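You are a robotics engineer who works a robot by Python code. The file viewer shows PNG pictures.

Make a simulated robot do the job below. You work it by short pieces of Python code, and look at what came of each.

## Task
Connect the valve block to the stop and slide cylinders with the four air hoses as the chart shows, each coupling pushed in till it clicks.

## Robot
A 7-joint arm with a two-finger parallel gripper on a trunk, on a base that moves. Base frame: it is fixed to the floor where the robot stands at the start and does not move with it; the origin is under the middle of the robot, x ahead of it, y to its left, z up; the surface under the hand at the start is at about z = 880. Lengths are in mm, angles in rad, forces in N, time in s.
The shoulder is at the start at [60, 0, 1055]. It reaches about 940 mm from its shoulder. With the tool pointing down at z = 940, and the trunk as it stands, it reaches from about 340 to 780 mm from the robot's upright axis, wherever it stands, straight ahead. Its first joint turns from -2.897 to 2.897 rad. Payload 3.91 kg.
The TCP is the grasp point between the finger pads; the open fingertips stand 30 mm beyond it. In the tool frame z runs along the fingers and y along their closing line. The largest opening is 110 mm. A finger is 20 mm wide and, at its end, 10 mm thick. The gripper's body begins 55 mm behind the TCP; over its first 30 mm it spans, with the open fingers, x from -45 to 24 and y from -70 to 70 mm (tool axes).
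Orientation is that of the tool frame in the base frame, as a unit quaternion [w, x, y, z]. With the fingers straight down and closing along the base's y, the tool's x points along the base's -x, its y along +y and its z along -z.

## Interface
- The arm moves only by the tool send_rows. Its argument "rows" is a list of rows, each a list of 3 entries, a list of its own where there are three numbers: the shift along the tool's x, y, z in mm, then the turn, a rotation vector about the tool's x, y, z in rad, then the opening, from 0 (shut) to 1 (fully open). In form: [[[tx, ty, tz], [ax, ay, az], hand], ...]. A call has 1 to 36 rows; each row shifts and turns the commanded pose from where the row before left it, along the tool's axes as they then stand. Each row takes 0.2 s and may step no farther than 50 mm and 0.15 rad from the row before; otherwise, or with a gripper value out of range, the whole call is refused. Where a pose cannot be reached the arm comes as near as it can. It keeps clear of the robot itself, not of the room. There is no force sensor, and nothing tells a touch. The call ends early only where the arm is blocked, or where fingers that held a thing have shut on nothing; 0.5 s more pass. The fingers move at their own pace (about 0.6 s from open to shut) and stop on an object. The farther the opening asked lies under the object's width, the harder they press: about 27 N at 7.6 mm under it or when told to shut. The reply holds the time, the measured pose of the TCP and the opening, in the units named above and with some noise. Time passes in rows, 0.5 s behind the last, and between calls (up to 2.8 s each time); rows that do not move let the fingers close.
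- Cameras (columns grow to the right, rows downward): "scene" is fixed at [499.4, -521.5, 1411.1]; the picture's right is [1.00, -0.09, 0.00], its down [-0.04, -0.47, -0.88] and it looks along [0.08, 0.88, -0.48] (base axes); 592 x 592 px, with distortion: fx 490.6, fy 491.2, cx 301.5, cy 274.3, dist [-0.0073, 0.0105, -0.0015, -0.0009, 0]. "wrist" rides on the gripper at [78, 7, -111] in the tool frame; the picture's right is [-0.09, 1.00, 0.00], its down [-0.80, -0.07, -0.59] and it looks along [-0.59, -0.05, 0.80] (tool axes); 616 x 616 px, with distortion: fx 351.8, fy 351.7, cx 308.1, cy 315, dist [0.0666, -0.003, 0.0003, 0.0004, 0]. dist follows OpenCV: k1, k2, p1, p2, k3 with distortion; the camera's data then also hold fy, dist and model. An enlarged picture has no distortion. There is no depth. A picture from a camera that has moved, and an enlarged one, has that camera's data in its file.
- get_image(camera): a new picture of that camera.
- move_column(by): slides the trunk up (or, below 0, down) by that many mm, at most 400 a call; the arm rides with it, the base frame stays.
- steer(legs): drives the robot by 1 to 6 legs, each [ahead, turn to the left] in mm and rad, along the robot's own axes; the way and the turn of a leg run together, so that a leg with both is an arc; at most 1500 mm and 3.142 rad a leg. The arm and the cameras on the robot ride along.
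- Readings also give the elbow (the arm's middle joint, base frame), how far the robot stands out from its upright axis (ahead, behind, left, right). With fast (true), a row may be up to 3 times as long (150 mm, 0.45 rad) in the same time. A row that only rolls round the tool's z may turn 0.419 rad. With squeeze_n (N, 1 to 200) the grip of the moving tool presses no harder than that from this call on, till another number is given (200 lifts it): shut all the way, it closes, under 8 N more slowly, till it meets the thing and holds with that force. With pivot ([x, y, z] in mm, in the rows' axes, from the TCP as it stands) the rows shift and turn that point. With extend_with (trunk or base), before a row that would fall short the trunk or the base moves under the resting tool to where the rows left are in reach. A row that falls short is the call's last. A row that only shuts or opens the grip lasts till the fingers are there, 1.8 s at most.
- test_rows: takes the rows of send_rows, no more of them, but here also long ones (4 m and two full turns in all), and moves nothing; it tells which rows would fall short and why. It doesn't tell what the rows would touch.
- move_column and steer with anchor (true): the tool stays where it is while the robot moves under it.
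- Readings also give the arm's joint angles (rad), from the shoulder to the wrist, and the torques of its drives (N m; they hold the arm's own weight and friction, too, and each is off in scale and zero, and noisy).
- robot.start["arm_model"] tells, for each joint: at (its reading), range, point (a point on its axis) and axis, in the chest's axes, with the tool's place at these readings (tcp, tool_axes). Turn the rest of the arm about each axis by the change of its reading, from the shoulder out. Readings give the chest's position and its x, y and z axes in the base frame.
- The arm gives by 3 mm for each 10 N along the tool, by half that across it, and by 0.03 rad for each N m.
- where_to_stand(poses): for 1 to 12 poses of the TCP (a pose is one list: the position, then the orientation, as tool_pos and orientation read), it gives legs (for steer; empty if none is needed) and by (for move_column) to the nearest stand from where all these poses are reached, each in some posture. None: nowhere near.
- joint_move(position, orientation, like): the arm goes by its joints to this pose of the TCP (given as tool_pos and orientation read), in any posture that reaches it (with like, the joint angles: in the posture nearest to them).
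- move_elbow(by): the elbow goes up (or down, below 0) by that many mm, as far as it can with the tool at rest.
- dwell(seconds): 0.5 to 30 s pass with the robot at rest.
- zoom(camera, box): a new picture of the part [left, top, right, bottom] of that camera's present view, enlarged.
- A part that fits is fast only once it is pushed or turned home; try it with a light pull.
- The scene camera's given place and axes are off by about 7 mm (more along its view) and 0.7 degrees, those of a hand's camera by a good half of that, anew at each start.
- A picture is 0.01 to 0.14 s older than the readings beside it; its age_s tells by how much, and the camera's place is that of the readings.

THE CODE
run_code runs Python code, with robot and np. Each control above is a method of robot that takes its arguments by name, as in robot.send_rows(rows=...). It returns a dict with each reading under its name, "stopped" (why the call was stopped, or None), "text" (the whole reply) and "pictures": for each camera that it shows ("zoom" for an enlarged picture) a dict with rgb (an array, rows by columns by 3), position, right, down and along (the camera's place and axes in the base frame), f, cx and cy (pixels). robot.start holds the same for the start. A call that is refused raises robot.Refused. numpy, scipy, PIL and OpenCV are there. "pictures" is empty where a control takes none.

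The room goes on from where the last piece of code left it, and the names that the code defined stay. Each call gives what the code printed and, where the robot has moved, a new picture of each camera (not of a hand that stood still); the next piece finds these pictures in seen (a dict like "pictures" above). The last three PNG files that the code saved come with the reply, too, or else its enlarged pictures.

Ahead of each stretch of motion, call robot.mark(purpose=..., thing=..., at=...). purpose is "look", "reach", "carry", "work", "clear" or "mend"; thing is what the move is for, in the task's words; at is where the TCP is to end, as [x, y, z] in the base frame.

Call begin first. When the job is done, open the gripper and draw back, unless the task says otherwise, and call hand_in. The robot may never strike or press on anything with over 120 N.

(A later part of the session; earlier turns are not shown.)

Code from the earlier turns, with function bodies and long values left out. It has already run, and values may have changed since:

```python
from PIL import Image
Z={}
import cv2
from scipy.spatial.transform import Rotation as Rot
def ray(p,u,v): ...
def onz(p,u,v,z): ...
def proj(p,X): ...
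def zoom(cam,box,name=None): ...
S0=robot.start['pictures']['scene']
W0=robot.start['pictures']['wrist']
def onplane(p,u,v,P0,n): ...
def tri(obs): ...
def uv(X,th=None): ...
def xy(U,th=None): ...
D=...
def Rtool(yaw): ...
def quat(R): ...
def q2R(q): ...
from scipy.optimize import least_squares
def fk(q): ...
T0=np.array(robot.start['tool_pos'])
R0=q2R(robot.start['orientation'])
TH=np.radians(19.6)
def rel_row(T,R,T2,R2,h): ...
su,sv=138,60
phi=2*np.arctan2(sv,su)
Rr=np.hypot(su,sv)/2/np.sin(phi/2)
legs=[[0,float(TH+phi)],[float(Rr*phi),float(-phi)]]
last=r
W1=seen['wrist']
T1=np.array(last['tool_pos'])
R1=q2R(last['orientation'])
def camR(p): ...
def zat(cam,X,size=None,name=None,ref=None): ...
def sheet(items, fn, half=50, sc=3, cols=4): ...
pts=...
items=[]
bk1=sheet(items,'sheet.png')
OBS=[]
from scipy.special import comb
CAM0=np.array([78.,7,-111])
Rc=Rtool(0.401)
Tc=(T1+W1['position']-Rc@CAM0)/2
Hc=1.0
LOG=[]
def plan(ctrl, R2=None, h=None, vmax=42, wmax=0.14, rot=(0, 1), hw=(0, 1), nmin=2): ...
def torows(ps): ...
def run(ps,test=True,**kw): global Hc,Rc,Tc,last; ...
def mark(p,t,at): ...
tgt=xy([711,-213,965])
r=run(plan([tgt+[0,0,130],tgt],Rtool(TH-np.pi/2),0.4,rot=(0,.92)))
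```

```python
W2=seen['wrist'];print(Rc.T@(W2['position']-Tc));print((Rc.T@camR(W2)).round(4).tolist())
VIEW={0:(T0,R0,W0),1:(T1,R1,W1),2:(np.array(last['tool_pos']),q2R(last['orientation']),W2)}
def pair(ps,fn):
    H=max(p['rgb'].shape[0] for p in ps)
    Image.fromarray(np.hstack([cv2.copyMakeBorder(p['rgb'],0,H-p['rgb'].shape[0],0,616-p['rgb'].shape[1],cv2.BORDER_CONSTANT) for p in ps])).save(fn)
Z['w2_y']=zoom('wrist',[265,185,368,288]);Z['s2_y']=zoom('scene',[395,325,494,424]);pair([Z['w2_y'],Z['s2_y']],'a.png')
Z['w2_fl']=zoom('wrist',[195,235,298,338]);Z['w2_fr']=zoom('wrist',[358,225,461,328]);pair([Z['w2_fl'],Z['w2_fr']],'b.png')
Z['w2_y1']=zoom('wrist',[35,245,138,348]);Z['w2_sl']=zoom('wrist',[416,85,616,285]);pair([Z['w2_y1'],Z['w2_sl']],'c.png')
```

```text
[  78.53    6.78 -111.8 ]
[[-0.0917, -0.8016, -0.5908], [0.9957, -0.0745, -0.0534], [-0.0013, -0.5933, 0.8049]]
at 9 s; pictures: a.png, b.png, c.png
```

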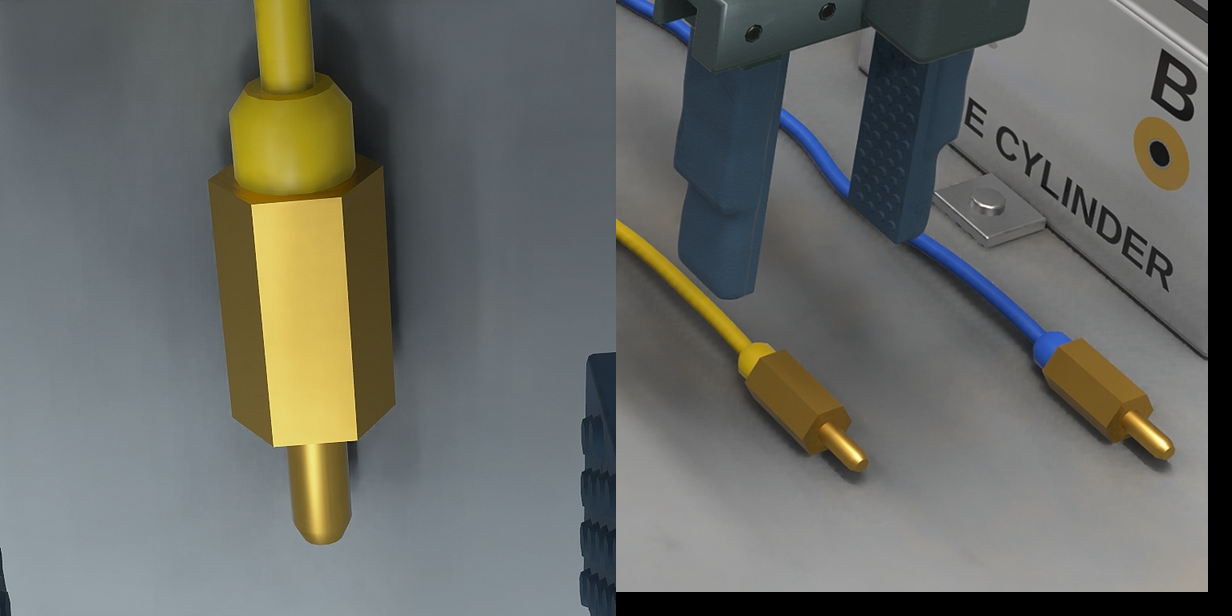

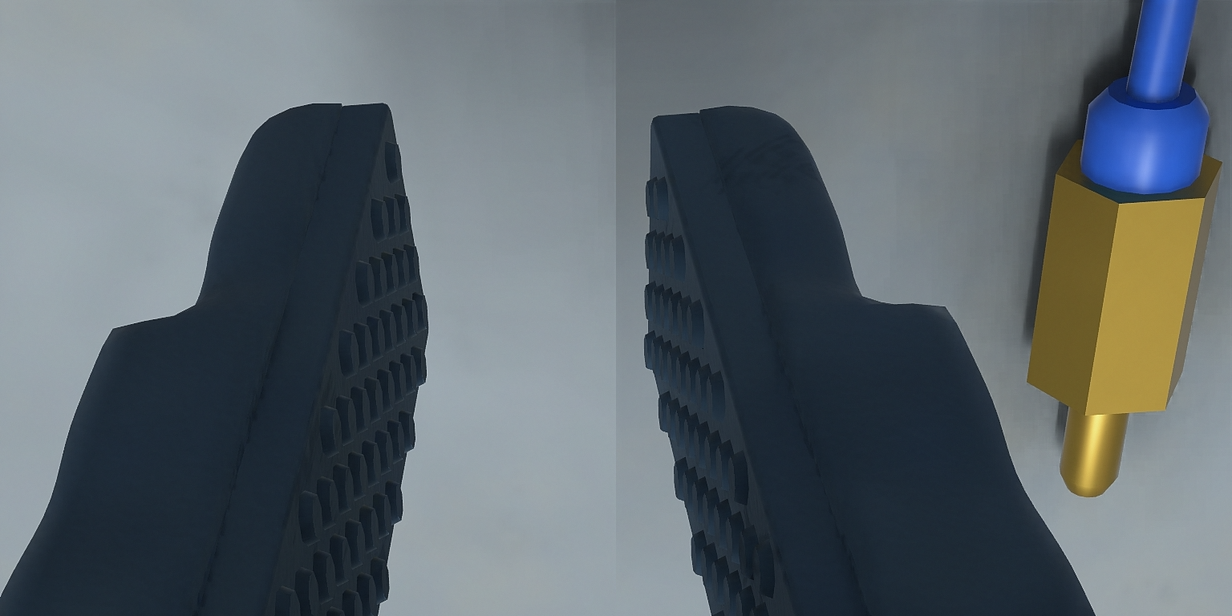

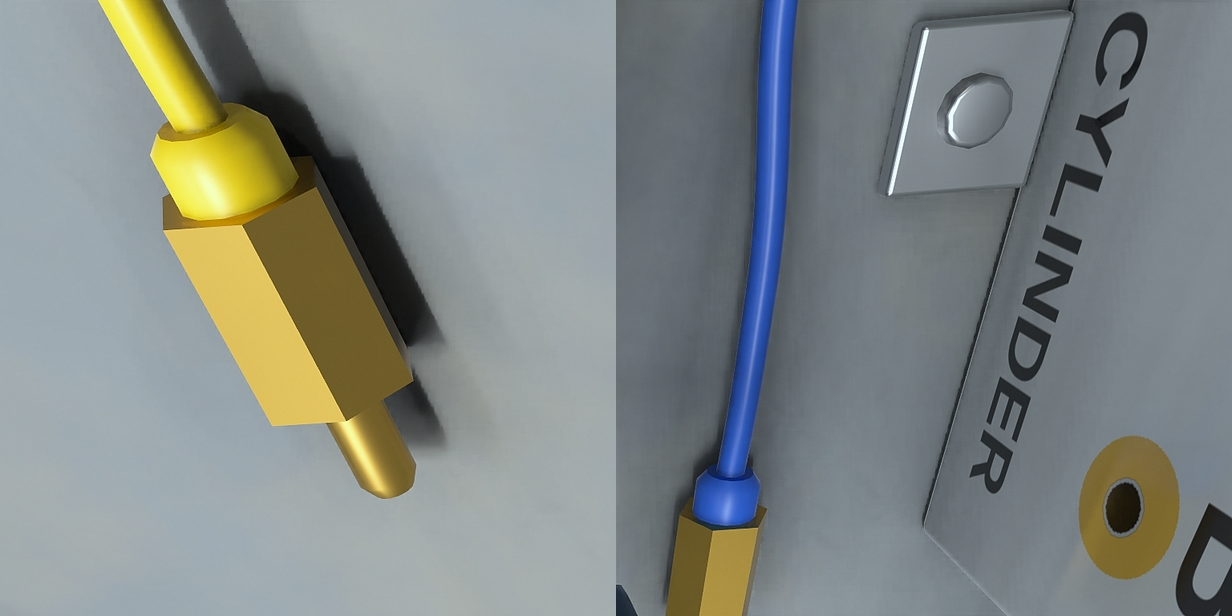

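```python
from scipy.ndimage import map_coordinates,gaussian_filter
G=dict(r=9.3,L=30.,nl=18.,nr=3.4)
def cframe(yaw,pitch=0,roll=0): return Rot.from_euler('ZYX',[yaw,-pitch,roll]).as_matrix()
def verts(g=None):
    g=g or G;d={}
    for k in range(6):
        c,s=g['r']*np.cos(k*np.pi/3),g['r']*np.sin(k*np.pi/3)
        d['F%d'%k]=np.array([0,c,s]);d['B%d'%k]=np.array([-g['L'],c,s])
    d['tip']=np.array([g['nl'],0,0]);return d
def pj(p,X):
    q=(np.asarray(X,float)-p['position'])@camR(p)
    return np.stack([p['cx']+p['f']*q[...,0]/q[...,2],p['cy']+p['f']*q[...,1]/q[...,2]],-1)
def setcam(p,C,R):
    q=dict(p);q['position']=C;q['right'],q['down'],q['along']=R.T;return q
def ortho(M): u,s,v=np.linalg.svd(M);return u@v
MR0=ortho(sum(v[1].T@camR(v[2]) for v in VIEW.values()));print(MR0.round(4).tolist())
def portfit(p,c):
    # centre of the brass ring from its outer rim
    im=p['rgb'].astype(float);s=gaussian_filter(im[...,0]-im[...,2],1.0)
    hsv=cv2.cvtColor(cv2.GaussianBlur(p['rgb'],(0,0),1),cv2.COLOR_RGB2HSV)
    m=((hsv[...,0]>10)&(hsv[...,0]<26)&(hsv[...,1]>85)&(hsv[...,2]>45)).astype(np.uint8)
    cs,hier=cv2.findContours(m,cv2.RETR_EXTERNAL,cv2.CHAIN_APPROX_NONE)
    cs=[k for k in cs if len(k)>40];k=max(cs,key=lambda k:cv2.pointPolygonTest(k,(float(c[0]),float(c[1])),True))
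    return cv2.fitEllipse(k)
for k,(b,ps) in D.items():
    for m,q in ps.items():
        if m!='top':
            e=portfit(Z[k],q);print(m,q,np.array(e[0]),np.array(e[1]));OBS.append((m,Z[k],*e[0],'S'))
print(portfit(Z['w2_sl'],(508,507)))
Z['s2_yb']=zoom('scene',[402,345,501,444]);Z['s2_y1']=zoom('scene',[270,390,369,489])
bk2=sheet([(Z['s2_y'],(195,405),'y2n'),(Z['s2_y'],(495,395),'b2n'),(Z['s2_y1'],(505,280),'y1n'),(Z['s2_y1'],(70,385),'b1n'),(Z['s2_y'],(300,205),'fingerR'),(Z['s2_y'],(105,250),'fingerL')],'sheet.png',half=80,sc=3,cols=3)
```

```text
[[-0.0891, -0.8017, -0.5911], [0.996, -0.071, -0.0539], [0.0013, -0.5936, 0.8048]]
STA (175, 237) [175.34 236.58] [19.32 46.47]
STB (278, 317) [278.21 316.39] [22.08 48.31]
V1 (82, 223) [ 82.92 222.67] [28.7  56.36]
V2 (154, 278) [154.67 278.29] [31.11 58.29]
V3 (232, 338) [232.35 337.98] [32.83 60.14]
V4 (316, 403) [315.9  402.86] [35.59 62.27]
SLA (145, 191) [145.74 190.21] [41.06 69.05]
SLB (366, 362) [366.68 361.56] [47.85 76.57]
((512.5928344726562, 507.4876708984375), (98.34524536132812, 142.05575561523438), 5.988177299499512)
at 9 s; pictures: sheet.png
```

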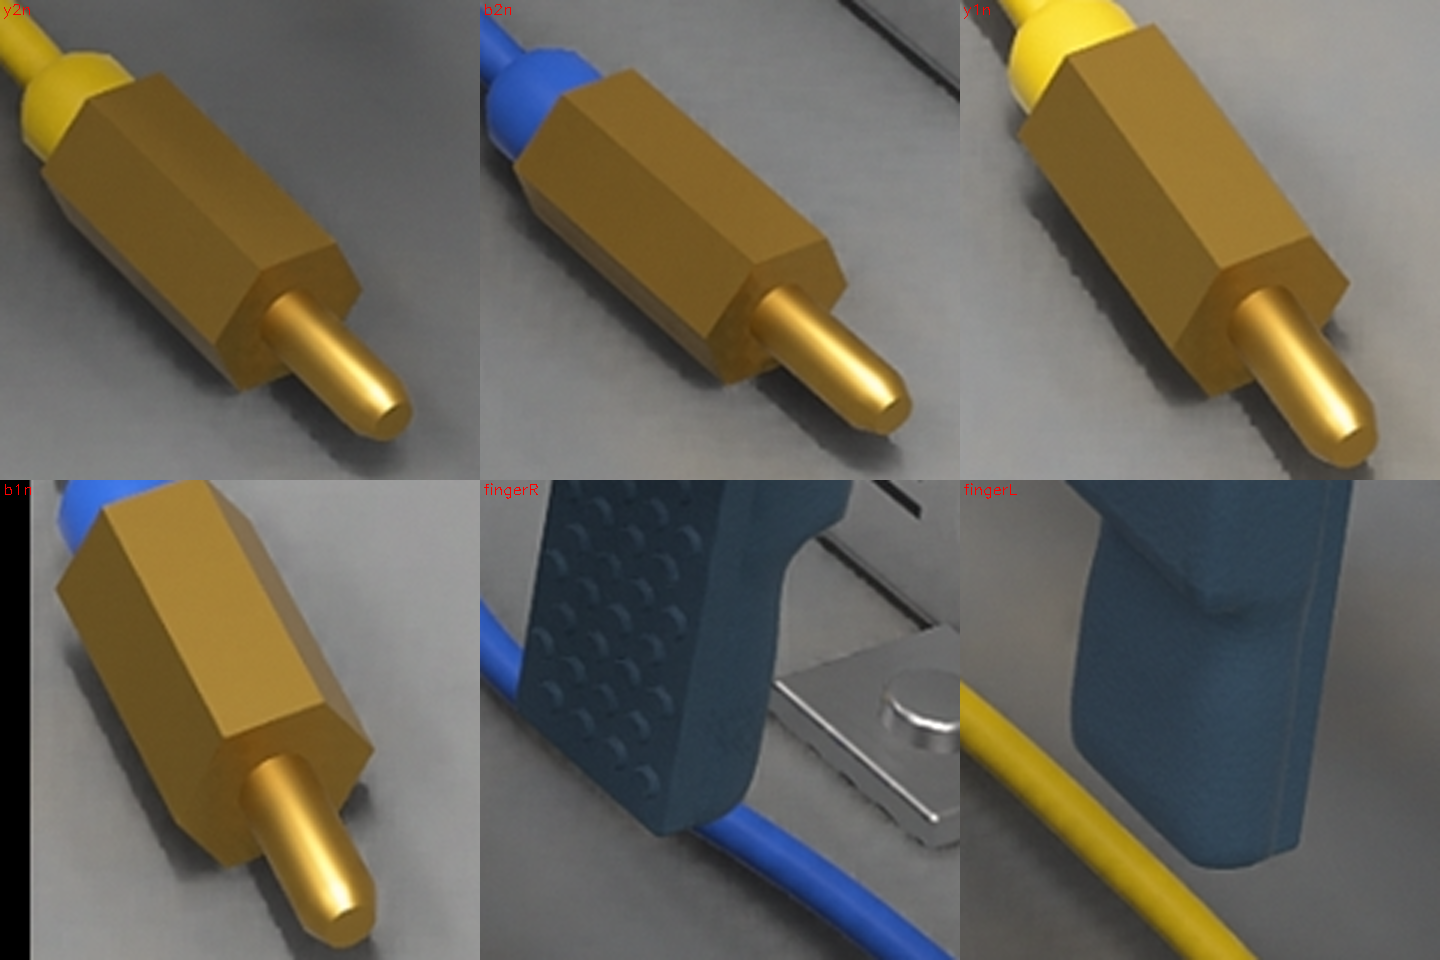

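```python
def add(obj,view,p,d):
    for k,q in d.items():
        if callable(p): pp,a,b=p(*q)
        else: pp,a,b=p,q[0],q[1]
        OBS.append(((obj+'_'+k) if obj else k,pp,a,b,view))
add('y2n',2,Z['w2_y'],dict(B0=(384,167),B1=(342,197),B2=(251,204),B3=(208,181),F0=(395.5,404),F1=(357,440),F2=(274,447),F3=(232,417)))
add('b2n',2,Z['w2_fr'],dict(B0=(605.5,162),B1=(589,197),B2=(503,203.5),B3=(440,175),F1=(550,409.5),F2=(472,415.5),F3=(411,382)))
add('y1n',2,Z['w2_y1'],dict(B0=(316,186),B1=(243,224),B2=(163,230),B3=(164,198),F0=(412.5,380),F1=(346,420.5),F2=(272,426.5)))
add('y2n','S',bk2,dict(B1=(163,72),B2=(90,99),B3=(42,174),F0=(362,289),F1=(335,242),F2=(262,271),F3=(213,346),F4=(242,392),tip=(395,418)))
add('b2n','S',bk2,dict(B1=(633,68),B2=(563,95),B3=(514,167),F0=(848,284),F1=(828,238),F2=(757,266),F3=(706,339),F4=(726,385),tip=(896,413)))
add('y1n','S',bk2,dict(B1=(1154,23),B2=(1069,55),B3=(1018,135),F0=(1350,283),F1=(1312,235),F2=(1224,268),F3=(1172,349),F4=(1211,397),tip=(1356,443)))
add('b1n','S',bk2,dict(B2=(104,508),B3=(56,589),F0=(374,750),F1=(322,701),F2=(223,737),F3=(173,819),F4=(226,868),tip=(350,922)))
add('y1n',0,Z['w12'],dict(F3=(317,513),B3=(392,485.5),F1=(333,558),B1=(408,531.5)))
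add('b1n',0,Z['w12'],dict(F3=(146,187),B3=(229,154),F2=(148,214),B2=(231,181),F1=(167,240.5),B1=(250,207)))
add('',2,Z['w2_sl'],dict(SLB=(507.5,507.5),boltSL=(364,111)))
add('','S',Z['s_slide'],dict(boltSL=(194,407.5)))
# fingers: name, picture, u, v, view, side, end, opening, scene?
FO=[(Z['w_fl'],356,107.5,0,-1,1,110.2),(Z['w_fl'],399,252,0,-1,-1,110.2),(Z['w_fr'],106.5,69,0,1,1,110.2),(Z['w_fr'],82.5,222,0,1,-1,110.2),
(Z['w2_fl'],388,103,2,-1,1,43.3),(Z['w2_fr'],36,116,2,1,1,43.3),
(*bk2(662,838),2,1,-1,43.3),(*bk2(516,702),2,1,1,43.3),(*bk2(1299,847),2,-1,-1,43.3),(Z['s_grip'],356,404,0,1,-1,110.2)]
VP={0:(T0*.5+.5*(W0['position']-R0@CAM0),Rtool(0)),1:(LOG and (T1+W1['position']-Rtool(.401)@CAM0)/2,Rtool(.401))}
def viewpose(r,W):
    Rm=ortho(q2R(r['orientation'])+camR(W)@MR0.T)
    return (np.array(r['tool_pos'])+W['position']-Rm@CAM0)/2,Rm
VP[2]=viewpose(last,W2)
CP={'y2n':[*xy([711,-228,0])[:2],TH-np.pi/2],'b2n':[*xy([785,-258,0])[:2],TH-np.pi/2],'y1n':[*xy([565,-258,0])[:2],TH-np.pi/2],'b1n':[*xy([462,-240,0])[:2],TH-np.pi/2]}
def BA(verbose=True):
    global SC,MC,MR,PT,G,ZC,VPo,CPo,FG
    names=sorted({o[0] for o in OBS if o[0].split('_')[0] not in CP})
    names=[n for n in names if len({o[4] for o in OBS if o[0]==n})>1]
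    vs=sorted(VP);cs=sorted(CP)
    x0=np.r_[np.zeros(12),np.zeros(6*len(vs)),np.ravel([CP[c] for c in cs]),np.ravel([tri([o[1:4] for o in OBS if o[0]==n])[0] for n in names]),9.3,30,18,891,9.6,0.8,30]
    def unpack(x):
        i=12;V={}
        for v in vs: V[v]=(VP[v][0]+x[i:i+3],Rot.from_rotvec(x[i+3:i+6]).as_matrix()@VP[v][1]);i+=6
        C={}
        for c in cs: C[c]=x[i:i+3];i+=3
        Pp={}
        for n in names: Pp[n]=x[i:i+3];i+=3
        return (S0['position']+x[:3],Rot.from_rotvec(x[3:6]).as_matrix()@ortho(camR(S0))),CAM0+x[6:9],Rot.from_rotvec(x[9:12]).as_matrix()@MR0,V,C,Pp,dict(r=x[i],L=x[i+1],nl=x[i+2],nr=3.3),x[i+3],x[i+4:]
    def res(x,show=False):
        sc,mc,mr,V,C,Pp,g,zc,fg=unpack(x);vt=verts(g);out=[]
        cam=lambda p,v:setcam(p,*sc) if p['position'][1]<-500 else setcam(p,V[v][0]+V[v][1]@mc,V[v][1]@mr)
        for n,p,a,b,v in OBS:
            o=n.split('_')
            if o[0] in C: X=np.r_[C[o[0]][:2],zc]+cframe(C[o[0]][2])@vt[o[1]]
            elif n in Pp: X=Pp[n]
            else: continue
            e=pj(cam(p,v),X)-[a,b];out+=list(e)
            if show and np.abs(e).max()>2: print('  res',n,v,e)
        for p,a,b,v,sd,en,w in FO:
            e=pj(cam(p,v),V[v][0]+V[v][1]@[en*fg[0],sd*(w/2+fg[1]),fg[2]])-[a,b];out+=list(e/2)
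            if show and np.abs(e).max()>2: print('  finger',v,sd,en,e)
        out+=list(x[:3]/7)+list(x[3:6]/.012)+list(x[6:9]/4)+list(x[9:12]/.007)
        for j in range(len(vs)): out+=list(x[12+6*j:15+6*j]/.7)+list(x[15+6*j:18+6*j]/.0015)
        out+=list((fg-[9.7,.8,29.8])/.4)
        return np.array(out)
    s=least_squares(res,x0,x_scale='jac');s=least_squares(res,s.x,x_scale='jac',loss='soft_l1',f_scale=2)
    SC,MC,MR,VPo,CPo,PT,G,ZC,FG=unpack(s.x)
    if verbose:
        res(s.x,True);sd=np.sqrt(np.diag(np.linalg.inv(s.jac.T@s.jac)))
        print('rms',np.sqrt(np.mean(s.fun**2)),'scene',s.x[:3],1e3*s.x[3:6],'mount',s.x[6:9],'+-',sd[6:9],1e3*s.x[9:12],'+-',1e3*sd[9:12])
        print({k:round(float(v),2) for k,v in G.items()},'zc',ZC,sd[-4],'table',ZC-G['r']*.866,'fg',FG)
        for j,v in enumerate(vs): print(' view',v,s.x[12+6*j:15+6*j],1e3*s.x[15+6*j:18+6*j])
        for c in cs: print(' ',c,uv([*CPo[c][:2],ZC]),np.degrees(CPo[c][2]-TH))
        for n in names: print(' ',n,uv(PT[n]))
BA()
```

```text
finger 0 1 -1 [-3.02 -0.38]
rms 0.5201772439680403 scene [-6.79 -5.09  0.55] [-1.09 -2.76 -7.07] mount [-2.02 -2.97  1.32] +- [0.35 0.27 0.58] [-1.18  4.69 -8.42] +- [1.45 1.88 1.63]
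{'r': 8.01, 'L': 23.97, 'nl': 13.87, 'nr': 3.3} zc 886.4979849818608 0.8163299377110713 table 879.5608830666133 fg [ 9.71  0.66 29.79]
 view 0 [0.59 0.24 0.28] [-0.2  -0.67  0.51]
 view 1 [ 0.04  0.28 -0.18] [0.38 0.22 0.87]
 view 2 [-0.56 -0.49 -0.1 ] [ 0.46  0.9  -0.17]
  b1n [ 461.8  -240.29  886.5 ] -90.98620286233128
  b2n [ 786.48 -259.62  886.5 ] -90.10661906016567
  y1n [ 566.45 -257.33  886.5 ] -90.42086470612105
  y2n [ 712.24 -229.82  886.5 ] -89.9319958465939
  SLB [ 827.02 -217.24  929.48]
  boltSL [ 816.12 -171.84  885.45]
  boltST [819.74 308.72 886.48]
  boltV [818.28  69.09 885.5 ]
at 9 s; pictures: none, as the robot has not moved
```

```python
fixS=lambda p:setcam(p,*SC)
PORT={}
for o in OBS:
    if o[4]=='S' and o[0] in ('STA','STB','V1','V2','V3','V4','SLA','SLB'):
        PORT[o[0]]=onz(fixS(o[1]),o[2],o[3],929.5);print(o[0],uv(PORT[o[0]]))
d=PORT['STA']-PORT['SLB'];print('face yaw',np.degrees(np.arctan2(-d[0],d[1])))
U_=xy([1,0,0]);V_=xy([0,1,0]);UP=np.array([0,0,1.])
print('tops',uv(onplane(fixS(Z['s_slide']),474,315,PORT['SLB'],U_)),uv(onplane(fixS(Z['s_valve']),387,307,PORT['V4'],U_)))
b=onz(fixS(Z['s_valve']),393,277,979.6);print('solenoid',uv(b),uv(onplane(fixS(Z['s_valve']),398,221,b,U_)))
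Ta,Ra=VPo[2];print('actual-cmd',uv(Ta-Tc),1e3*uv(Rot.from_matrix(Ra@Rc.T).as_rotvec()))
c=CPo['y2n'];goal=np.r_[c[:2],912.0]+cframe(c[2])@[-15,0,0]
cmd=Tc+goal-Ta;Rg=Rtool(c[2])@Ra.T@Rc
mark('reach','yellow air hose, right coupling',goal)
ps=plan([cmd+[0,0,25],cmd],Rg,0.3,vmax=25)
ps.append((cmd,Rg,0.0))
r=run(ps)
```

```text
STA [832.68 353.95 929.5 ]
STB [831.85 263.92 929.5 ]
V1 [830.57 140.27 929.5 ]
V2 [830.15  92.38 929.5 ]
V3 [829.95  44.55 929.5 ]
V4 [829.48  -3.48 929.5 ]
SLA [ 828.19 -126.84  929.5 ]
SLB [ 827.39 -217.12  929.5 ]
face yaw 19.069508243631013
tops [ 827.39 -246.13  964.39] [829.48 -31.62 978.93]
solenoid [842.75 -17.13 979.6 ] [842.75 -15.95 998.92]
actual-cmd [-0.74  0.48  0.09] [ 0.54 -1.99 -3.4 ]
5 rows; stopped: None | cmd [ 712.96 -215.3   911.91] meas-cmd [-0.91 -2.05 -1.71] rot mrad [ 0.54 -1.98 -1.26] grip 14.8
   q [0.429, 0.78, -0.211, 1.464, 0.187, 0.915, 0.932] tau [-0.12, -22.47, -1.15, -6.46, 0.02, -0.08, 0.0] trunk [-500.0, 110.0]
at 11 s; pictures: scene, wrist
```

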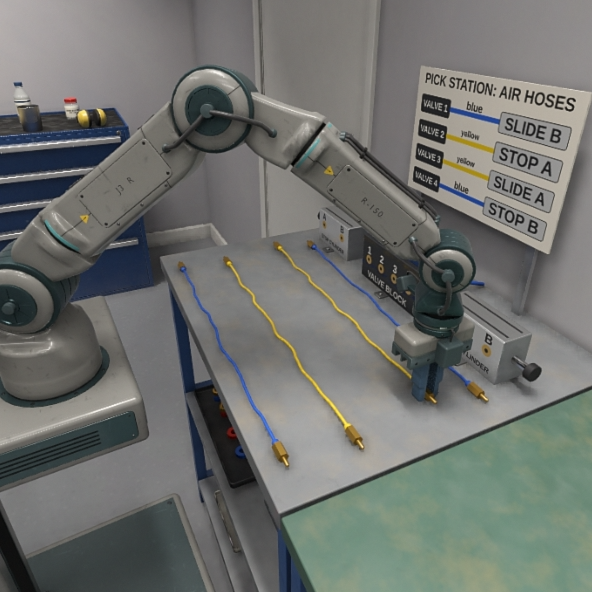

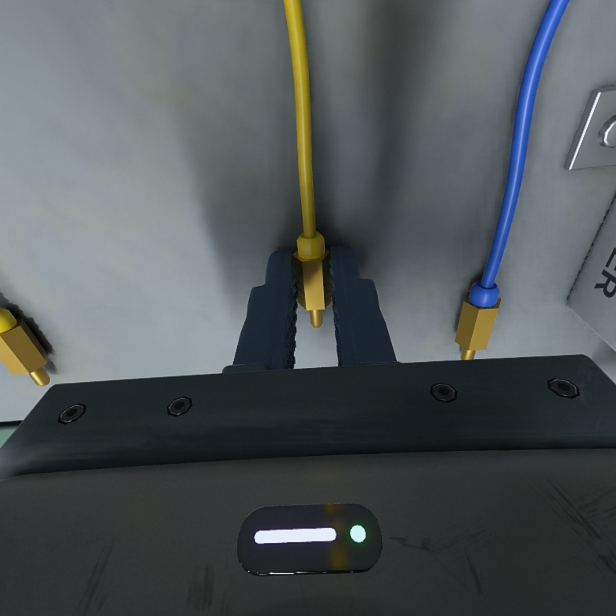

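```python
def toolcam(p): return setcam(p,MC,MR)   # wrist picture in tool axes
def worldcam(p,T,R): return setcam(p,T+R@MC,R@MR)
def model_samples(C):
    # C: camera centre in coupling axes -> visible edge points and their tangents
    vt=verts();S=[];nr=G['nr']
    fn=[np.array([0,np.cos((k+.5)*np.pi/3),np.sin((k+.5)*np.pi/3)]) for k in range(6)]
    vis=[(C-vt['F%d'%k])@fn[k]/np.linalg.norm(C)>0.0 for k in range(6)]
    thin=[0<(C-vt['F%d'%k])@fn[k]/np.linalg.norm(C)<0.12 for k in range(6)]
    def seg(a,b,n):
        for t in np.linspace(.1,.9,n): S.append((a+t*(b-a),(b-a)/np.linalg.norm(b-a)))
    for k in range(6):
        if (vis[k] or vis[k-1]) and not(thin[k] or thin[k-1]): seg(vt['F%d'%k],vt['B%d'%k],14)
        if thin[k]: continue
        if vis[k] or C[0]>0: seg(vt['F%d'%k],vt['F%d'%((k+1)%6)],8)
        if vis[k] or C[0]<-G['L']: seg(vt['B%d'%k],vt['B%d'%((k+1)%6)],8)
    w=np.cross([1,0,0],C);w/=np.linalg.norm(w)
    for s in (1,-1): seg(s*nr*w,s*nr*w+[11.5,0,0],16)
    X=np.array([s[0] for s in S]);Tn=np.array([s[1] for s in S])
    d=C-X;d/=np.linalg.norm(d,axis=1)[:,None];Q=X[:,None]+d[:,None]*np.arange(.6,30,.3)[None,:,None]
    rad=np.hypot(Q[...,1],Q[...,2]);hexin=np.max([Q@f for f in fn],0)<G['r']*.866-.05
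    isn=(X[:,0]>0.1)[:,None]
    occ=((Q[...,0]>0)&(Q[...,0]<G['nl'])&(rad<nr+.5)&~isn)|((Q[...,0]<-G['L'])&(Q[...,0]>-G['L']-9)&(rad<6.3))|((Q[...,0]<.5*isn-.05)&(Q[...,0]>-G['L']+.05)&hexin)
    k=~occ.any(1);return X[k],Tn[k]
def edgefit(pics,O,R,free=(0,1,2,3,4,5),wins=(14,9,5,3,3),hand=None,prior=None):
    ims=[gaussian_filter(p['rgb'].astype(float),(1,1,0)) for p in pics];O=np.array(O,float);free=list(free);O_,R_=O.copy(),R.copy()
    for win in wins:
        M=[]
        for p,im in zip(pics,ims):
            X,Tn=model_samples(R.T@(p['position']-O));Xw=O+X@R.T
            if hand is not None:
                Th,Rh,w=hand;Xt=(Xw-Th)@Rh;d=(p['position']-Th)@Rh-Xt;d/=np.linalg.norm(d,axis=1)[:,None]
                Q=Xt[:,None]+d[:,None]*np.arange(0,60,.5)[None,:,None]
                k=~((abs(Q[...,0])<11)&(abs(Q[...,1])>w/2-1)&(abs(Q[...,1])<w/2+13)&(Q[...,2]<31)).any(1);X,Tn,Xw=X[k],Tn[k],Xw[k]
            if len(X)==0: continue
            a=pj(p,Xw);t=pj(p,Xw+.1*Tn@R.T)-a;t/=np.linalg.norm(t,axis=1)[:,None];n=np.c_[-t[:,1],t[:,0]]
            s=np.arange(-win-1,win+1.01,.25);prof=0
            for dt in (-1.5,0,1.5):
                Q=a[:,None]+n[:,None]*s[None,:,None]+t[:,None]*dt
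                prof=prof+np.stack([map_coordinates(im[...,c],[Q[...,1],Q[...,0]],order=1) for c in range(3)],-1)/3
            g=np.linalg.norm(prof[:,8:]-prof[:,:-8],axis=2);ss=s[4:-4];j=(g*np.exp(-.5*(ss/win/1.2)**2)).argmax(1)
            k=(g.max(1)>7)&(a.min(1)>5)&(a.max(1)<im.shape[0]-5);M.append((p,X[k],(a+n*ss[j][:,None])[k],n[k]))
        def pose(x):
            z=np.zeros(6);z[free]=x;return O+R@z[:3],R@Rot.from_rotvec(z[3:]).as_matrix()
        def res(x):
            o,r=pose(x);e=[((pj(p,o+X@r.T)-b)*n).sum(1) for p,X,b,n in M]
            if prior is not None: e.append(np.r_[R_.T@(o-O_),Rot.from_matrix(R_.T@r).as_rotvec()]/np.array(prior))
            return np.concatenate(e)
        s=least_squares(res,np.zeros(len(free)),loss='cauchy',f_scale=max(.7,win/4),x_scale='jac');O,R=pose(s.x)
    return O,R,(round(float(np.median(abs(s.fun))),2),round(float(np.mean(abs(s.fun)<1.2)),2),len(s.fun))
def draw(p,O,R,extra=()):
    q=dict(p);im=p['rgb'].copy();X,_=model_samples(R.T@(p['position']-O))
    for a in pj(p,O+np.vstack([X,[G['nl'],0,0]])@R.T): cv2.circle(im,tuple(int(round(k*16)) for k in a),18,(255,0,0),-1,cv2.LINE_AA,4)
    for E in extra: cv2.circle(im,tuple(int(round(k*16)) for k in pj(p,E)),20,(0,255,0),-1,cv2.LINE_AA,4)
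    q['rgb']=im;return q
G.update(r=8.0,L=24.0,nl=14.0,nr=3.0)
RH=np.diag([-1.,1,-1]);I3=np.eye(3);O3=np.zeros(3)
W3=seen['wrist'];VP[3]=viewpose(last,W3)
pw=zoom('wrist',[262,232,365,335]);Z['w3']=pw
Oh,Rh,q=edgefit([toolcam(pw)],[-15,0,25.5],RH,hand=(O3,I3,14.8));print(Oh,np.degrees(Rot.from_matrix(RH.T@Rh).as_rotvec()),q)
ps_=zat('scene',goal-[0,0,20])
Os,Rs,q=edgefit([fixS(ps_)],np.r_[c[:2],ZC],cframe(c[2]),free=(0,1),wins=(5,3,3),hand=(*VP[3],14.8));print(uv(Os),q,'by hand',uv(VP[3][0]+VP[3][1]@Oh))
pair([draw(toolcam(pw),Oh,Rh),draw(fixS(ps_),Os,Rs)],'a.png')
out=[]
for nm in ('b2n','y1n'):
    O=np.r_[CPo[nm][:2],ZC];R=cframe(CPo[nm][2]);p=zat('wrist',O+R@[-12,0,0],ref=worldcam(W3,*VP[3]));pc=worldcam(p,*VP[3])
    O2,R2,q=edgefit([pc],O,R,free=(0,1,2),wins=(25,16,9,5,3));O2,R2,q=edgefit([pc],O2,R2,wins=(4,3,3));print(nm,uv(O2-O),np.degrees(Rot.from_matrix(R.T@R2).as_rotvec()),q);out.append(draw(pc,O2,R2));Z['w3'+nm]=(p,{k:pj(pc,O2+R2@verts()[k]) for k in ('F1','F2','B1','B2')})
pair(out,'b.png')
```

```text
[-13.18  -0.08  23.34] [-0.15  0.05 -0.34] (0.24, 0.98, 82)
[ 711.78 -229.91  886.5 ] (0.23, 0.89, 74) by hand [ 711.96 -230.46  886.95]
b2n [-0.25 -0.06  0.46] [ 0.02  0.18 -0.22] (0.02, 0.99, 105)
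y1n [ 0.68 -0.49  0.09] [ 0.04  0.14 -0.02] (0.03, 1.0, 110)
at 11 s; pictures: a.png, b.png
```

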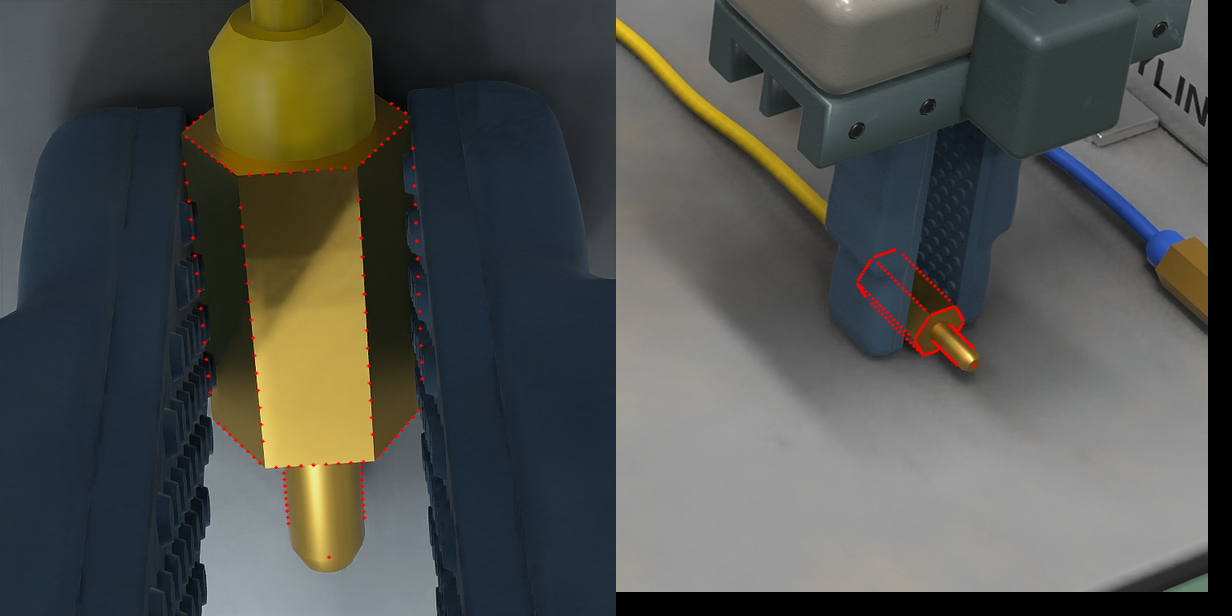

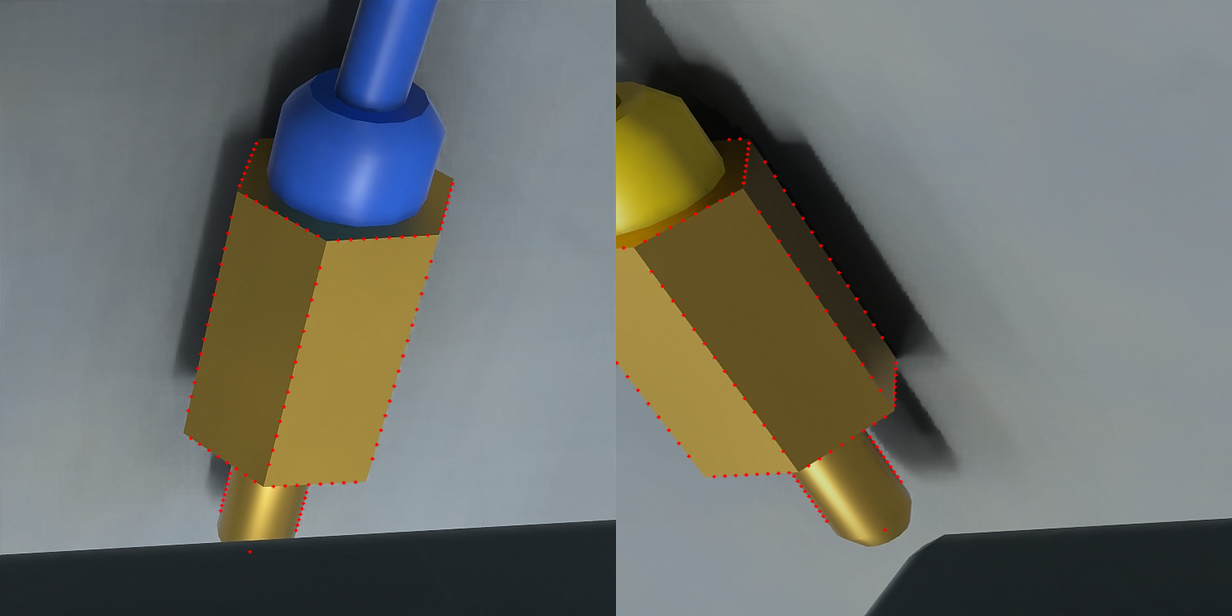

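```python
for nm in ('b2n','y1n'): add(nm,3,*Z['w3'+nm])
FY=np.radians(19.35);A_=cframe(FY)[:,0];B_=cframe(FY)[:,1]
def tcp_for(port,gap,Oh):  # TCP with the hex front 'gap' before the face
    return PORT[port]-gap*A_-Rtool(FY)@Oh
tgt=tcp_for('SLA',22,Oh)+xy([.8,0,1.0])
mark('carry','yellow air hose coupling to SLIDE A',tcp_for('SLA',0,Oh))
r=run(plan([Tc+[0,0,50],tgt-45*A_,tgt],Rtool(FY),rot=(.1,.9),vmax=30))
```

```text
14 rows; stopped: None | cmd [ 793.81 -126.61  953.84] meas-cmd [-1.3  -0.72 -1.74] rot mrad [-1.62  2.31  1.78] grip 14.8
   q [0.469, 0.824, 0.164, 1.237, -0.136, 1.091, -0.232] tau [0.33, -23.96, 1.16, -6.75, 0.06, -0.04, -0.01] trunk [-500.0, 110.0]
at 14 s; pictures: scene, wrist
```

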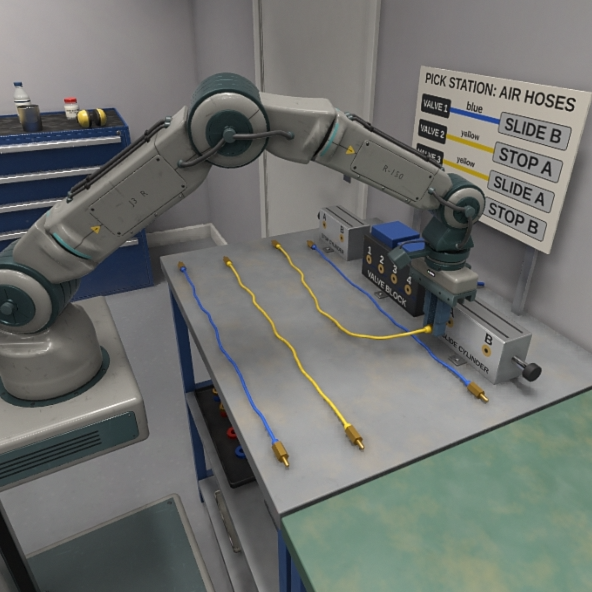

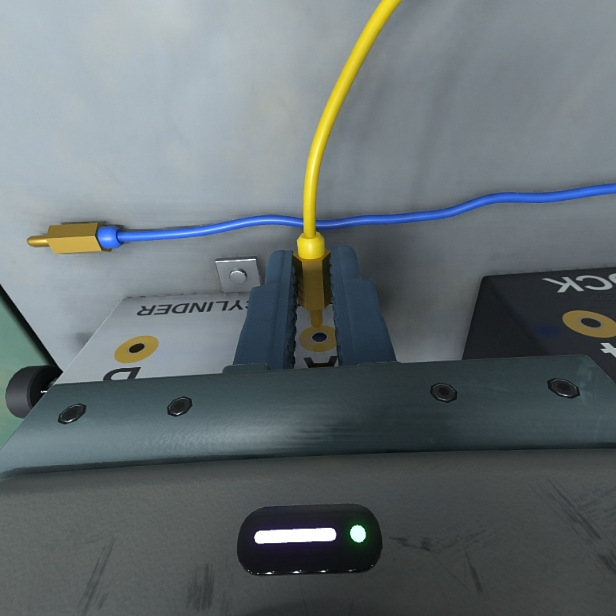

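```python
RP=[11.0,4.5]
def circ(Pc,Rf,r,n=72):
    a=np.linspace(0,2*np.pi,n,endpoint=False);return Pc+np.c_[0*a,r*np.cos(a),r*np.sin(a)]@Rf.T
def ringfit(p,Pc,Rf,wins=(16,10,6,3,3),radii=None,fitr=False,mask=None):
    im=gaussian_filter(p['rgb'].astype(float),(1,1,0));ye=(im[...,0]-im[...,2]);Pc=np.array(Pc,float);radii=np.array(radii or RP,float)
    for win in wins:
        M=[]
        for i,r_ in enumerate(radii):
            if i and win>6: continue
            X=circ(Pc,Rf,r_);a=pj(p,X);t=np.roll(a,-1,0)-np.roll(a,1,0);t/=np.linalg.norm(t,axis=1)[:,None];n=np.c_[-t[:,1],t[:,0]];n*=np.sign(((a-a.mean(0))*n).sum(1))[:,None]
            s=np.arange(-win-1,win+1.01,.25);Q=a[:,None]+n[:,None]*s[None,:,None];pr=map_coordinates(ye,[Q[...,1],Q[...,0]],order=1)
            g=(pr[:,8:]-pr[:,:-8])*(1 if i else -1);ss=s[4:-4]
            if win<=3:
                pr=np.stack([map_coordinates(im[...,c],[Q[...,1],Q[...,0]],order=1) for c in range(3)],-1);j=(np.linalg.norm(pr[:,8:]-pr[:,:-8],axis=2)*(g>.5*g.max(1)[:,None])).argmax(1)
            else: j=g.argmax(1)
            k=g.max(1)>6
            if mask: k&=mask(X)
            M.append((i,k,(a+n*ss[j][:,None])[k],n[k]))
        d0=np.linalg.norm(Pc-p['position'])
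        def res(x):
            rr=x[3:] if fitr else radii
            e=[((pj(p,circ(x[:3],Rf,rr[i]))[k]-b)*n).sum(1) for i,k,b,n in M]
            e.append([(np.linalg.norm(x[:3]-p['position'])-d0)*(30 if fitr else (1 if win>6 else .1))])
            if fitr: e.append((rr-radii)*.01)
            return np.concatenate(e)
        s=least_squares(res,np.r_[Pc,radii] if fitr else Pc,loss='soft_l1' if win>6 else 'cauchy',f_scale=max(.7,win/4));Pc=s.x[:3]
        if fitr: radii=s.x[3:]
    return Pc,radii,(round(float(np.median(abs(s.fun))),2),round(float(np.mean(abs(s.fun)<1.2)),2),len(s.fun))
def handmask(Oh,Rh,w=14.8):
    def m(X):
        d=MC-X;d/=np.linalg.norm(d,axis=1)[:,None];Q=X[:,None]+d[:,None]*np.arange(0,100,.4)[None,:,None]
        f=(abs(Q[...,0])<12)&(abs(Q[...,1])>w/2-.5)&(abs(Q[...,1])<w/2+17)&(Q[...,2]<31)
        f|=(abs(Q[...,0])<25)&(Q[...,2]<-54)
        q=(Q-Oh)@Rh;rad=np.hypot(q[...,1],q[...,2]);f|=((q[...,0]<14.5)&(rad<3.4))|((q[...,0]<.5)&(rad<8.3))
        return ~f.any(1)
    return m
def inhand(O0=None,R0_=None):
    pw=toolcam(zoom('wrist',[262,250,365,353]))
    O,R,q=edgefit([pw],Oh if O0 is None else O0,RH if R0_ is None else R0_,hand=(O3,I3,16.6),wins=(18,12,7),free=(0,2,4),prior=[3,1,3,.2,.2,.2])
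    O,R,q=edgefit([pw],O,R,hand=(O3,I3,16.6),wins=(7,5,3,3));return O,R,q,pw
W4=seen['wrist'];VP[4]=viewpose(last,W4);T4,R4=VP[4]
Oh,Rh,q,pw=inhand();print('in hand',Oh,np.degrees(Rot.from_matrix(RH.T@Rh).as_rotvec()),q)
out=[]
for nm in ('SLB','V4'):
    p=zat('wrist',PORT[nm],ref=worldcam(W4,T4,R4));pc=worldcam(p,T4,R4)
    Pp,rr,q=ringfit(pc,PORT[nm],cframe(FY),fitr=True,wins=(25,16,10,6,3,3));print(nm,uv(Pp),rr,q)
    out.append(draw(pc,T4+R4@Oh,R4@Rh,np.vstack([circ(Pp,cframe(FY),x,24) for x in rr])));OBS.append((nm,p,*pj(pc,Pp),4))
pair(out,'b.png')
Rf=R4.T@cframe(FY);Pt,rr,q=ringfit(pw,R4.T@(PORT['SLA']-T4),Rf,fitr=True,mask=handmask(Oh,Rh));print('SLA tool',Pt,rr,q,'in coupling axes',Rh.T@(Pt-Oh))
OBS.append(('SLA',pw,*pj(pw,Pt),4))
ps_=fixS(zat('scene',PORT['SLA']))
pair([draw(pw,Oh,Rh,np.vstack([circ(Pt,Rf,x,24) for x in rr])),ps_],'a.png')
def addcoup(nm,view,W):
    O=np.r_[CPo[nm][:2],ZC];R=cframe(CPo[nm][2]);p=zat('wrist',O+R@[-8,0,0],ref=worldcam(W,*VP[view]));pc=worldcam(p,*VP[view])
    O2,R2,q=edgefit([pc],O,R,free=(0,1,2),wins=(25,16,9,5,3));O2,R2,q=edgefit([pc],O2,R2,wins=(4,3,3));print(nm,uv(O2-O),np.degrees(Rot.from_matrix(R.T@R2).as_rotvec()),q)
    if q[1]>.85: add(nm,view,p,{k:pj(pc,O2+R2@verts()[k]) for k in ('F0','F1','F2','F3','B0','B1','B2','B3')})
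addcoup('b2n',4,W4)
BA();G.update(r=8.0,L=24.0,nl=14.0,nr=3.0)
```

```text
in hand [-13.28  -0.11  23.43] [-0.22 -0.02 -0.42] (0.2, 0.96, 92)
SLB [ 826.5  -217.48  929.02] [10.15  4.02] (0.82, 0.55, 147)
V4 [828.6   -3.6  928.65] [10.14  3.99] (0.77, 0.58, 135)
SLA tool [-34.43   0.58  23.12] [10.67  4.09] (0.5, 0.87, 99) in coupling axes [21.15  0.84  0.31]
b2n [-1.27  0.26  0.4 ] [-0.12  0.02 -0.26] (0.03, 0.98, 85)
  res b2n_F2 2 [-2.47 -0.33]
  finger 0 1 -1 [-3.16 -0.38]
rms 0.5082937758893182 scene [-6.56 -5.11  0.49] [-1.16 -2.37 -6.93] mount [-2.   -3.    1.35] +- [0.27 0.22 0.55] [-1.39  4.45 -8.24] +- [1.16 1.39 1.44]
{'r': 8.01, 'L': 24.0, 'nl': 13.87, 'nr': 3.3} zc 886.480879400057 0.6421318918699508 table 879.5438620021441 fg [ 9.71  0.65 29.79]
 view 0 [0.57 0.14 0.24] [-0.35 -0.51  0.41]
 view 1 [-0.09  0.15 -0.24] [-0.02  0.4   0.78]
 view 2 [-0.7  -0.69 -0.15] [0.44 0.82 0.01]
 view 3 [-0.54  0.39  0.2 ] [-0.14  0.27 -0.5 ]
 view 4 [ 0.87  0.   -0.05] [ 0.72 -0.2   0.34]
  b1n [ 461.71 -240.4   886.48] -90.98174686802152
  b2n [ 786.21 -259.79  886.48] -90.33135689866187
  y1n [ 566.33 -257.47  886.48] -90.3993401280969
  y2n [ 712.05 -229.98  886.48] -89.9363877673034
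  SLA [ 827.19 -127.42  929.61]
  SLB [ 826.87 -217.38  929.44]
  V4 [827.31  -6.15 931.22]
  boltSL [ 815.91 -172.    885.4 ]
  boltST [819.51 308.49 886.44]
  boltV [818.03  68.89 885.43]
at 14 s; pictures: b.png, a.png
```

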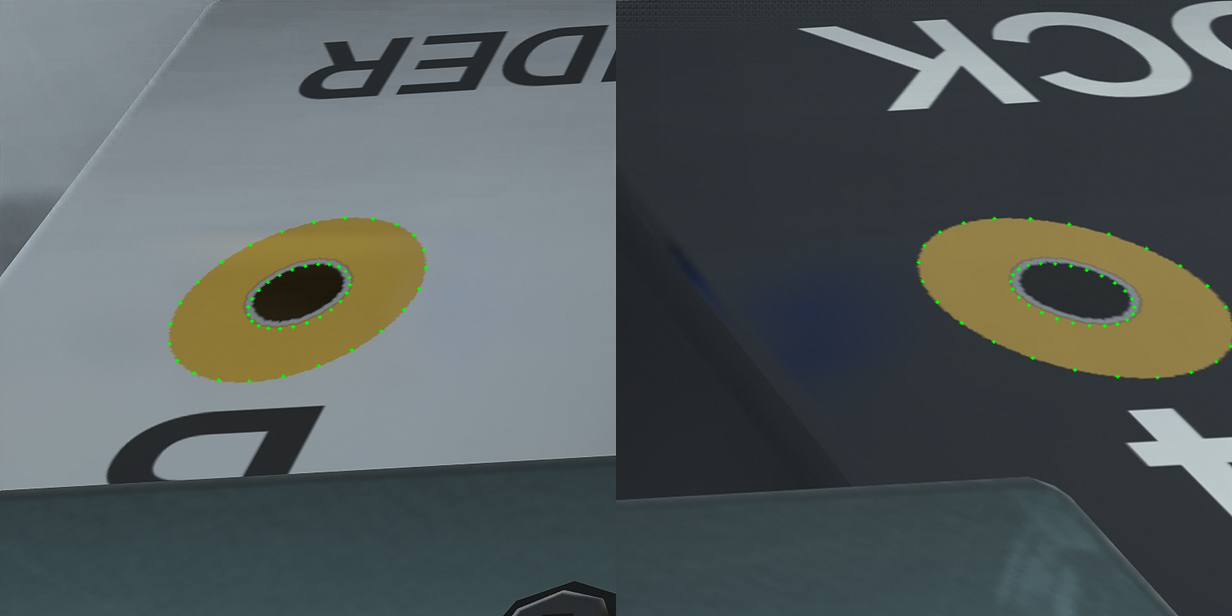

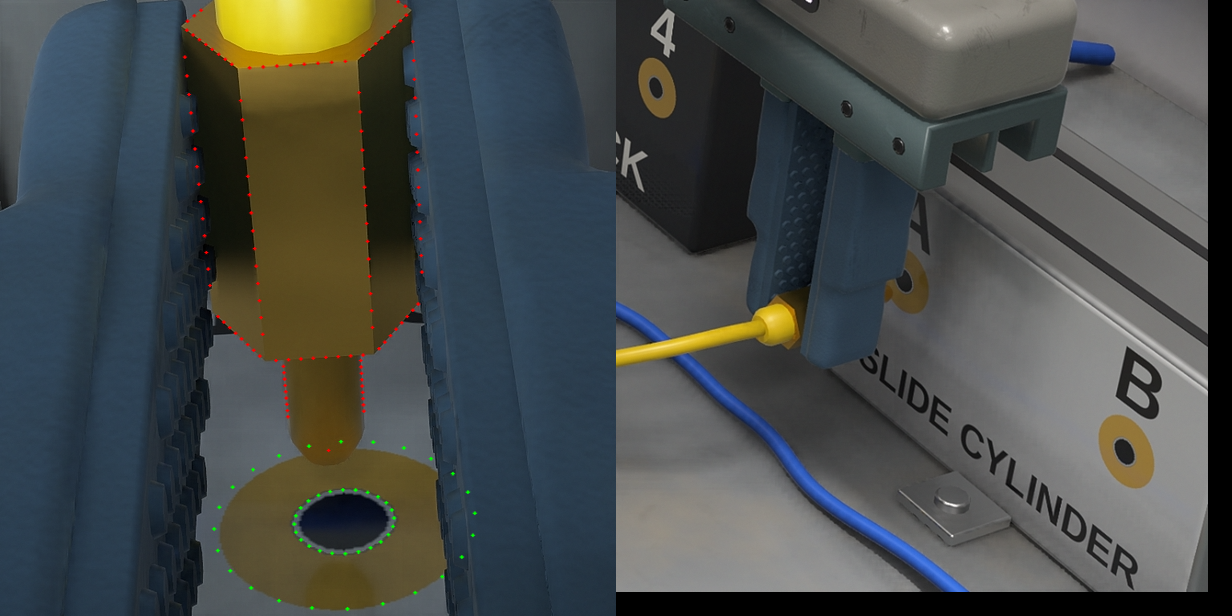

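```python
def ringfit2(p,Pc,Rf,mask=None,wins=(22,14,8,5,4),radii=(10.1,3.62),fitr=False):
    # outer rim of the brass ring (yellowness falls) and rim of the dark bore (brightness rises)
    im=gaussian_filter(p['rgb'].astype(float),(1,1,0));ye=100*(im[...,0]-im[...,2])/(im.sum(2)/3+30);br=100*np.log(im[...,2]+im[...,1]+40)
    Pc=np.array(Pc,float);radii=np.array(radii);d0=np.linalg.norm(Pc-p['position'])
    for win in wins:
        M=[]
        for i in (0,1):
            if i and win>8: continue
            X=circ(Pc,Rf,radii[i],120);a=pj(p,X);t=np.roll(a,-1,0)-np.roll(a,1,0);t/=np.linalg.norm(t,axis=1)[:,None];n=np.c_[-t[:,1],t[:,0]];n*=np.sign(((a-a.mean(0))*n).sum(1))[:,None]
            s=np.arange(-win-1,win+1.01,.25);Q=a[:,None]+n[:,None]*s[None,:,None];pr=map_coordinates(br if i else -ye,[Q[...,1],Q[...,0]],order=1,mode='nearest')
            g=pr[:,8:]-pr[:,:-8];j=g.argmax(1);k=(g.max(1)>8)&(a.min(1)>4)&(a.max(1)<im.shape[0]-4)
            if mask: k&=mask(X)
            M.append((i,k,(a+n*s[4:-4][j][:,None])[k],n[k]))
        def res(x):
            rr=x[3:] if fitr else radii
            e=[((pj(p,circ(x[:3],Rf,rr[i],120))[k]-b)*n).sum(1) for i,k,b,n in M]
            e.append([(np.linalg.norm(x[:3]-p['position'])-d0)*(30 if fitr else (1 if win>8 else .1))])
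            if fitr: e.append((rr-radii)*.01)
            return np.concatenate(e)
        s=least_squares(res,np.r_[Pc,radii] if fitr else Pc,loss='soft_l1',f_scale=max(.7,win/6));Pc=s.x[:3]
        if fitr: radii=s.x[3:]
    return Pc,radii,(round(float(np.median(abs(s.fun))),2),round(float(np.mean(abs(s.fun)<1.2)),2),len(s.fun))
for o in OBS:
    if o[0] in ('SLB','SLA') and o[4] in (2,4):
        T,R=VPo[o[4]];print(o[0],o[4],ringfit2(toolcam(o[1]),R.T@(PT[o[0]]-T),R.T@cframe(FY),fitr=True,mask=handmask(Oh,Rh) if o[0]=='SLA' else None))
for o in OBS:
    if o[4]=='S' and o[0] in PORT: PORT[o[0]]=onz(fixS(o[1]),o[2],o[3],929.55);print(o[0],uv(PORT[o[0]]))
def align(port,show='a.png'):
    global Oh,Rh,AL
    W=robot.get_image(camera='wrist')['pictures']['wrist'];T,R=viewpose(last,W)
    Oh,Rh,q,pw=inhand();print('in hand',Oh,np.degrees(Rot.from_matrix(RH.T@Rh).as_rotvec()),q)
    Rf=R.T@cframe(FY);P0=R.T@(PORT[port]-T);Pt,rr,q=ringfit2(pw,P0,Rf,mask=handmask(Oh,Rh));d=Pt-MC;s1=np.linalg.norm(d);d/=s1
    off=lambda P:Rf.T@(P-Oh)
    print('port from hex front (ahead,left,up): readings',off(P0),'| ring size',off(Pt),q)
    s0=(P0-MC)@d;print('  ray+readings',off(MC+s0*d))
    p=fixS(zat('scene',PORT[port]-20*A_));Ow=PORT[port]+R@(Oh-MC-s0*d);Tw=Ow-R@Oh
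    try:
        O2,R2,q=edgefit([p],Ow,R@Rh,free=(0,1,2),wins=(5,4,3,2),hand=(Tw,R,15.5),prior=[3,3,3,1,1,1])
        J=pj(p,Ow-R@d)-pj(p,Ow);e=pj(p,O2)-pj(p,Ow);s2=s0+J@e/(J@J);print('  ray+scene',off(MC+s2*d),q,'px/mm',np.linalg.norm(J).round(2),'miss px',e-J*(s2-s0))
        dr=draw(p,O2,R2,[PORT[port]])
    except Exception as ex: print('scene fit none',ex);s2=None;dr=p
    print('  coupling axis against the face normal, deg (roll,pitch down,yaw)',np.degrees(Rot.from_matrix(Rf.T@Rh).as_rotvec()))
    pair([draw(pw,Oh,Rh,np.vstack([circ(Pt,Rf,x,24) for x in rr])),dr],show)
    AL=dict(T=T,R=R,d=d,s=(s0,s1,s2),off=lambda s:off(MC+s*d),pw=pw,Pt=Pt,W=W)
align('SLA')
T,R=VPo[4];print('BA',cframe(FY).T@(PT['SLA']-T-R@Oh));d=PT['SLA']-PT['SLB'];print(np.degrees(np.arctan2(-d[0],d[1])))
```

```text
SLB 2 (array([ -4.37, 116.72,  35.86]), array([10.09,  3.46]), (1.24, 0.45, 243))
SLB 4 (array([-33.44, -89.39,  22.34]), array([10.06,  3.45]), (1.7, 0.23, 243))
SLA 4 (array([-33.68,   0.58,  22.08]), array([10.23,  3.5 ]), (0.93, 0.63, 195))
STA [832.25 353.4  929.55]
STB [831.44 263.41 929.55]
V1 [830.16 139.82 929.55]
V2 [829.75  91.95 929.55]
V3 [829.55  44.14 929.55]
V4 [829.09  -3.86 929.55]
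SLA [ 827.81 -127.16  929.55]
SLB [ 827.01 -217.39  929.55]
in hand [-13.3   -0.13  23.47] [-0.21 -0.05 -0.42] (0.11, 0.96, 92)
port from hex front (ahead,left,up): readings [21.78  0.75  1.23] | ring size [20.88  0.69  0.89] (1.56, 0.39, 196)
  ray+readings [21.08  0.68  0.65]
  ray+scene [20.38  0.7   1.49] (0.18, 1.0, 34) px/mm 2.23 miss px [-0.83  0.7 ]
  coupling axis against the face normal, deg (roll,pitch down,yaw) [-0.24  0.02 -0.32]
BA [20.34  0.75  1.33]
19.397011523737113
at 14 s; pictures: a.png
```

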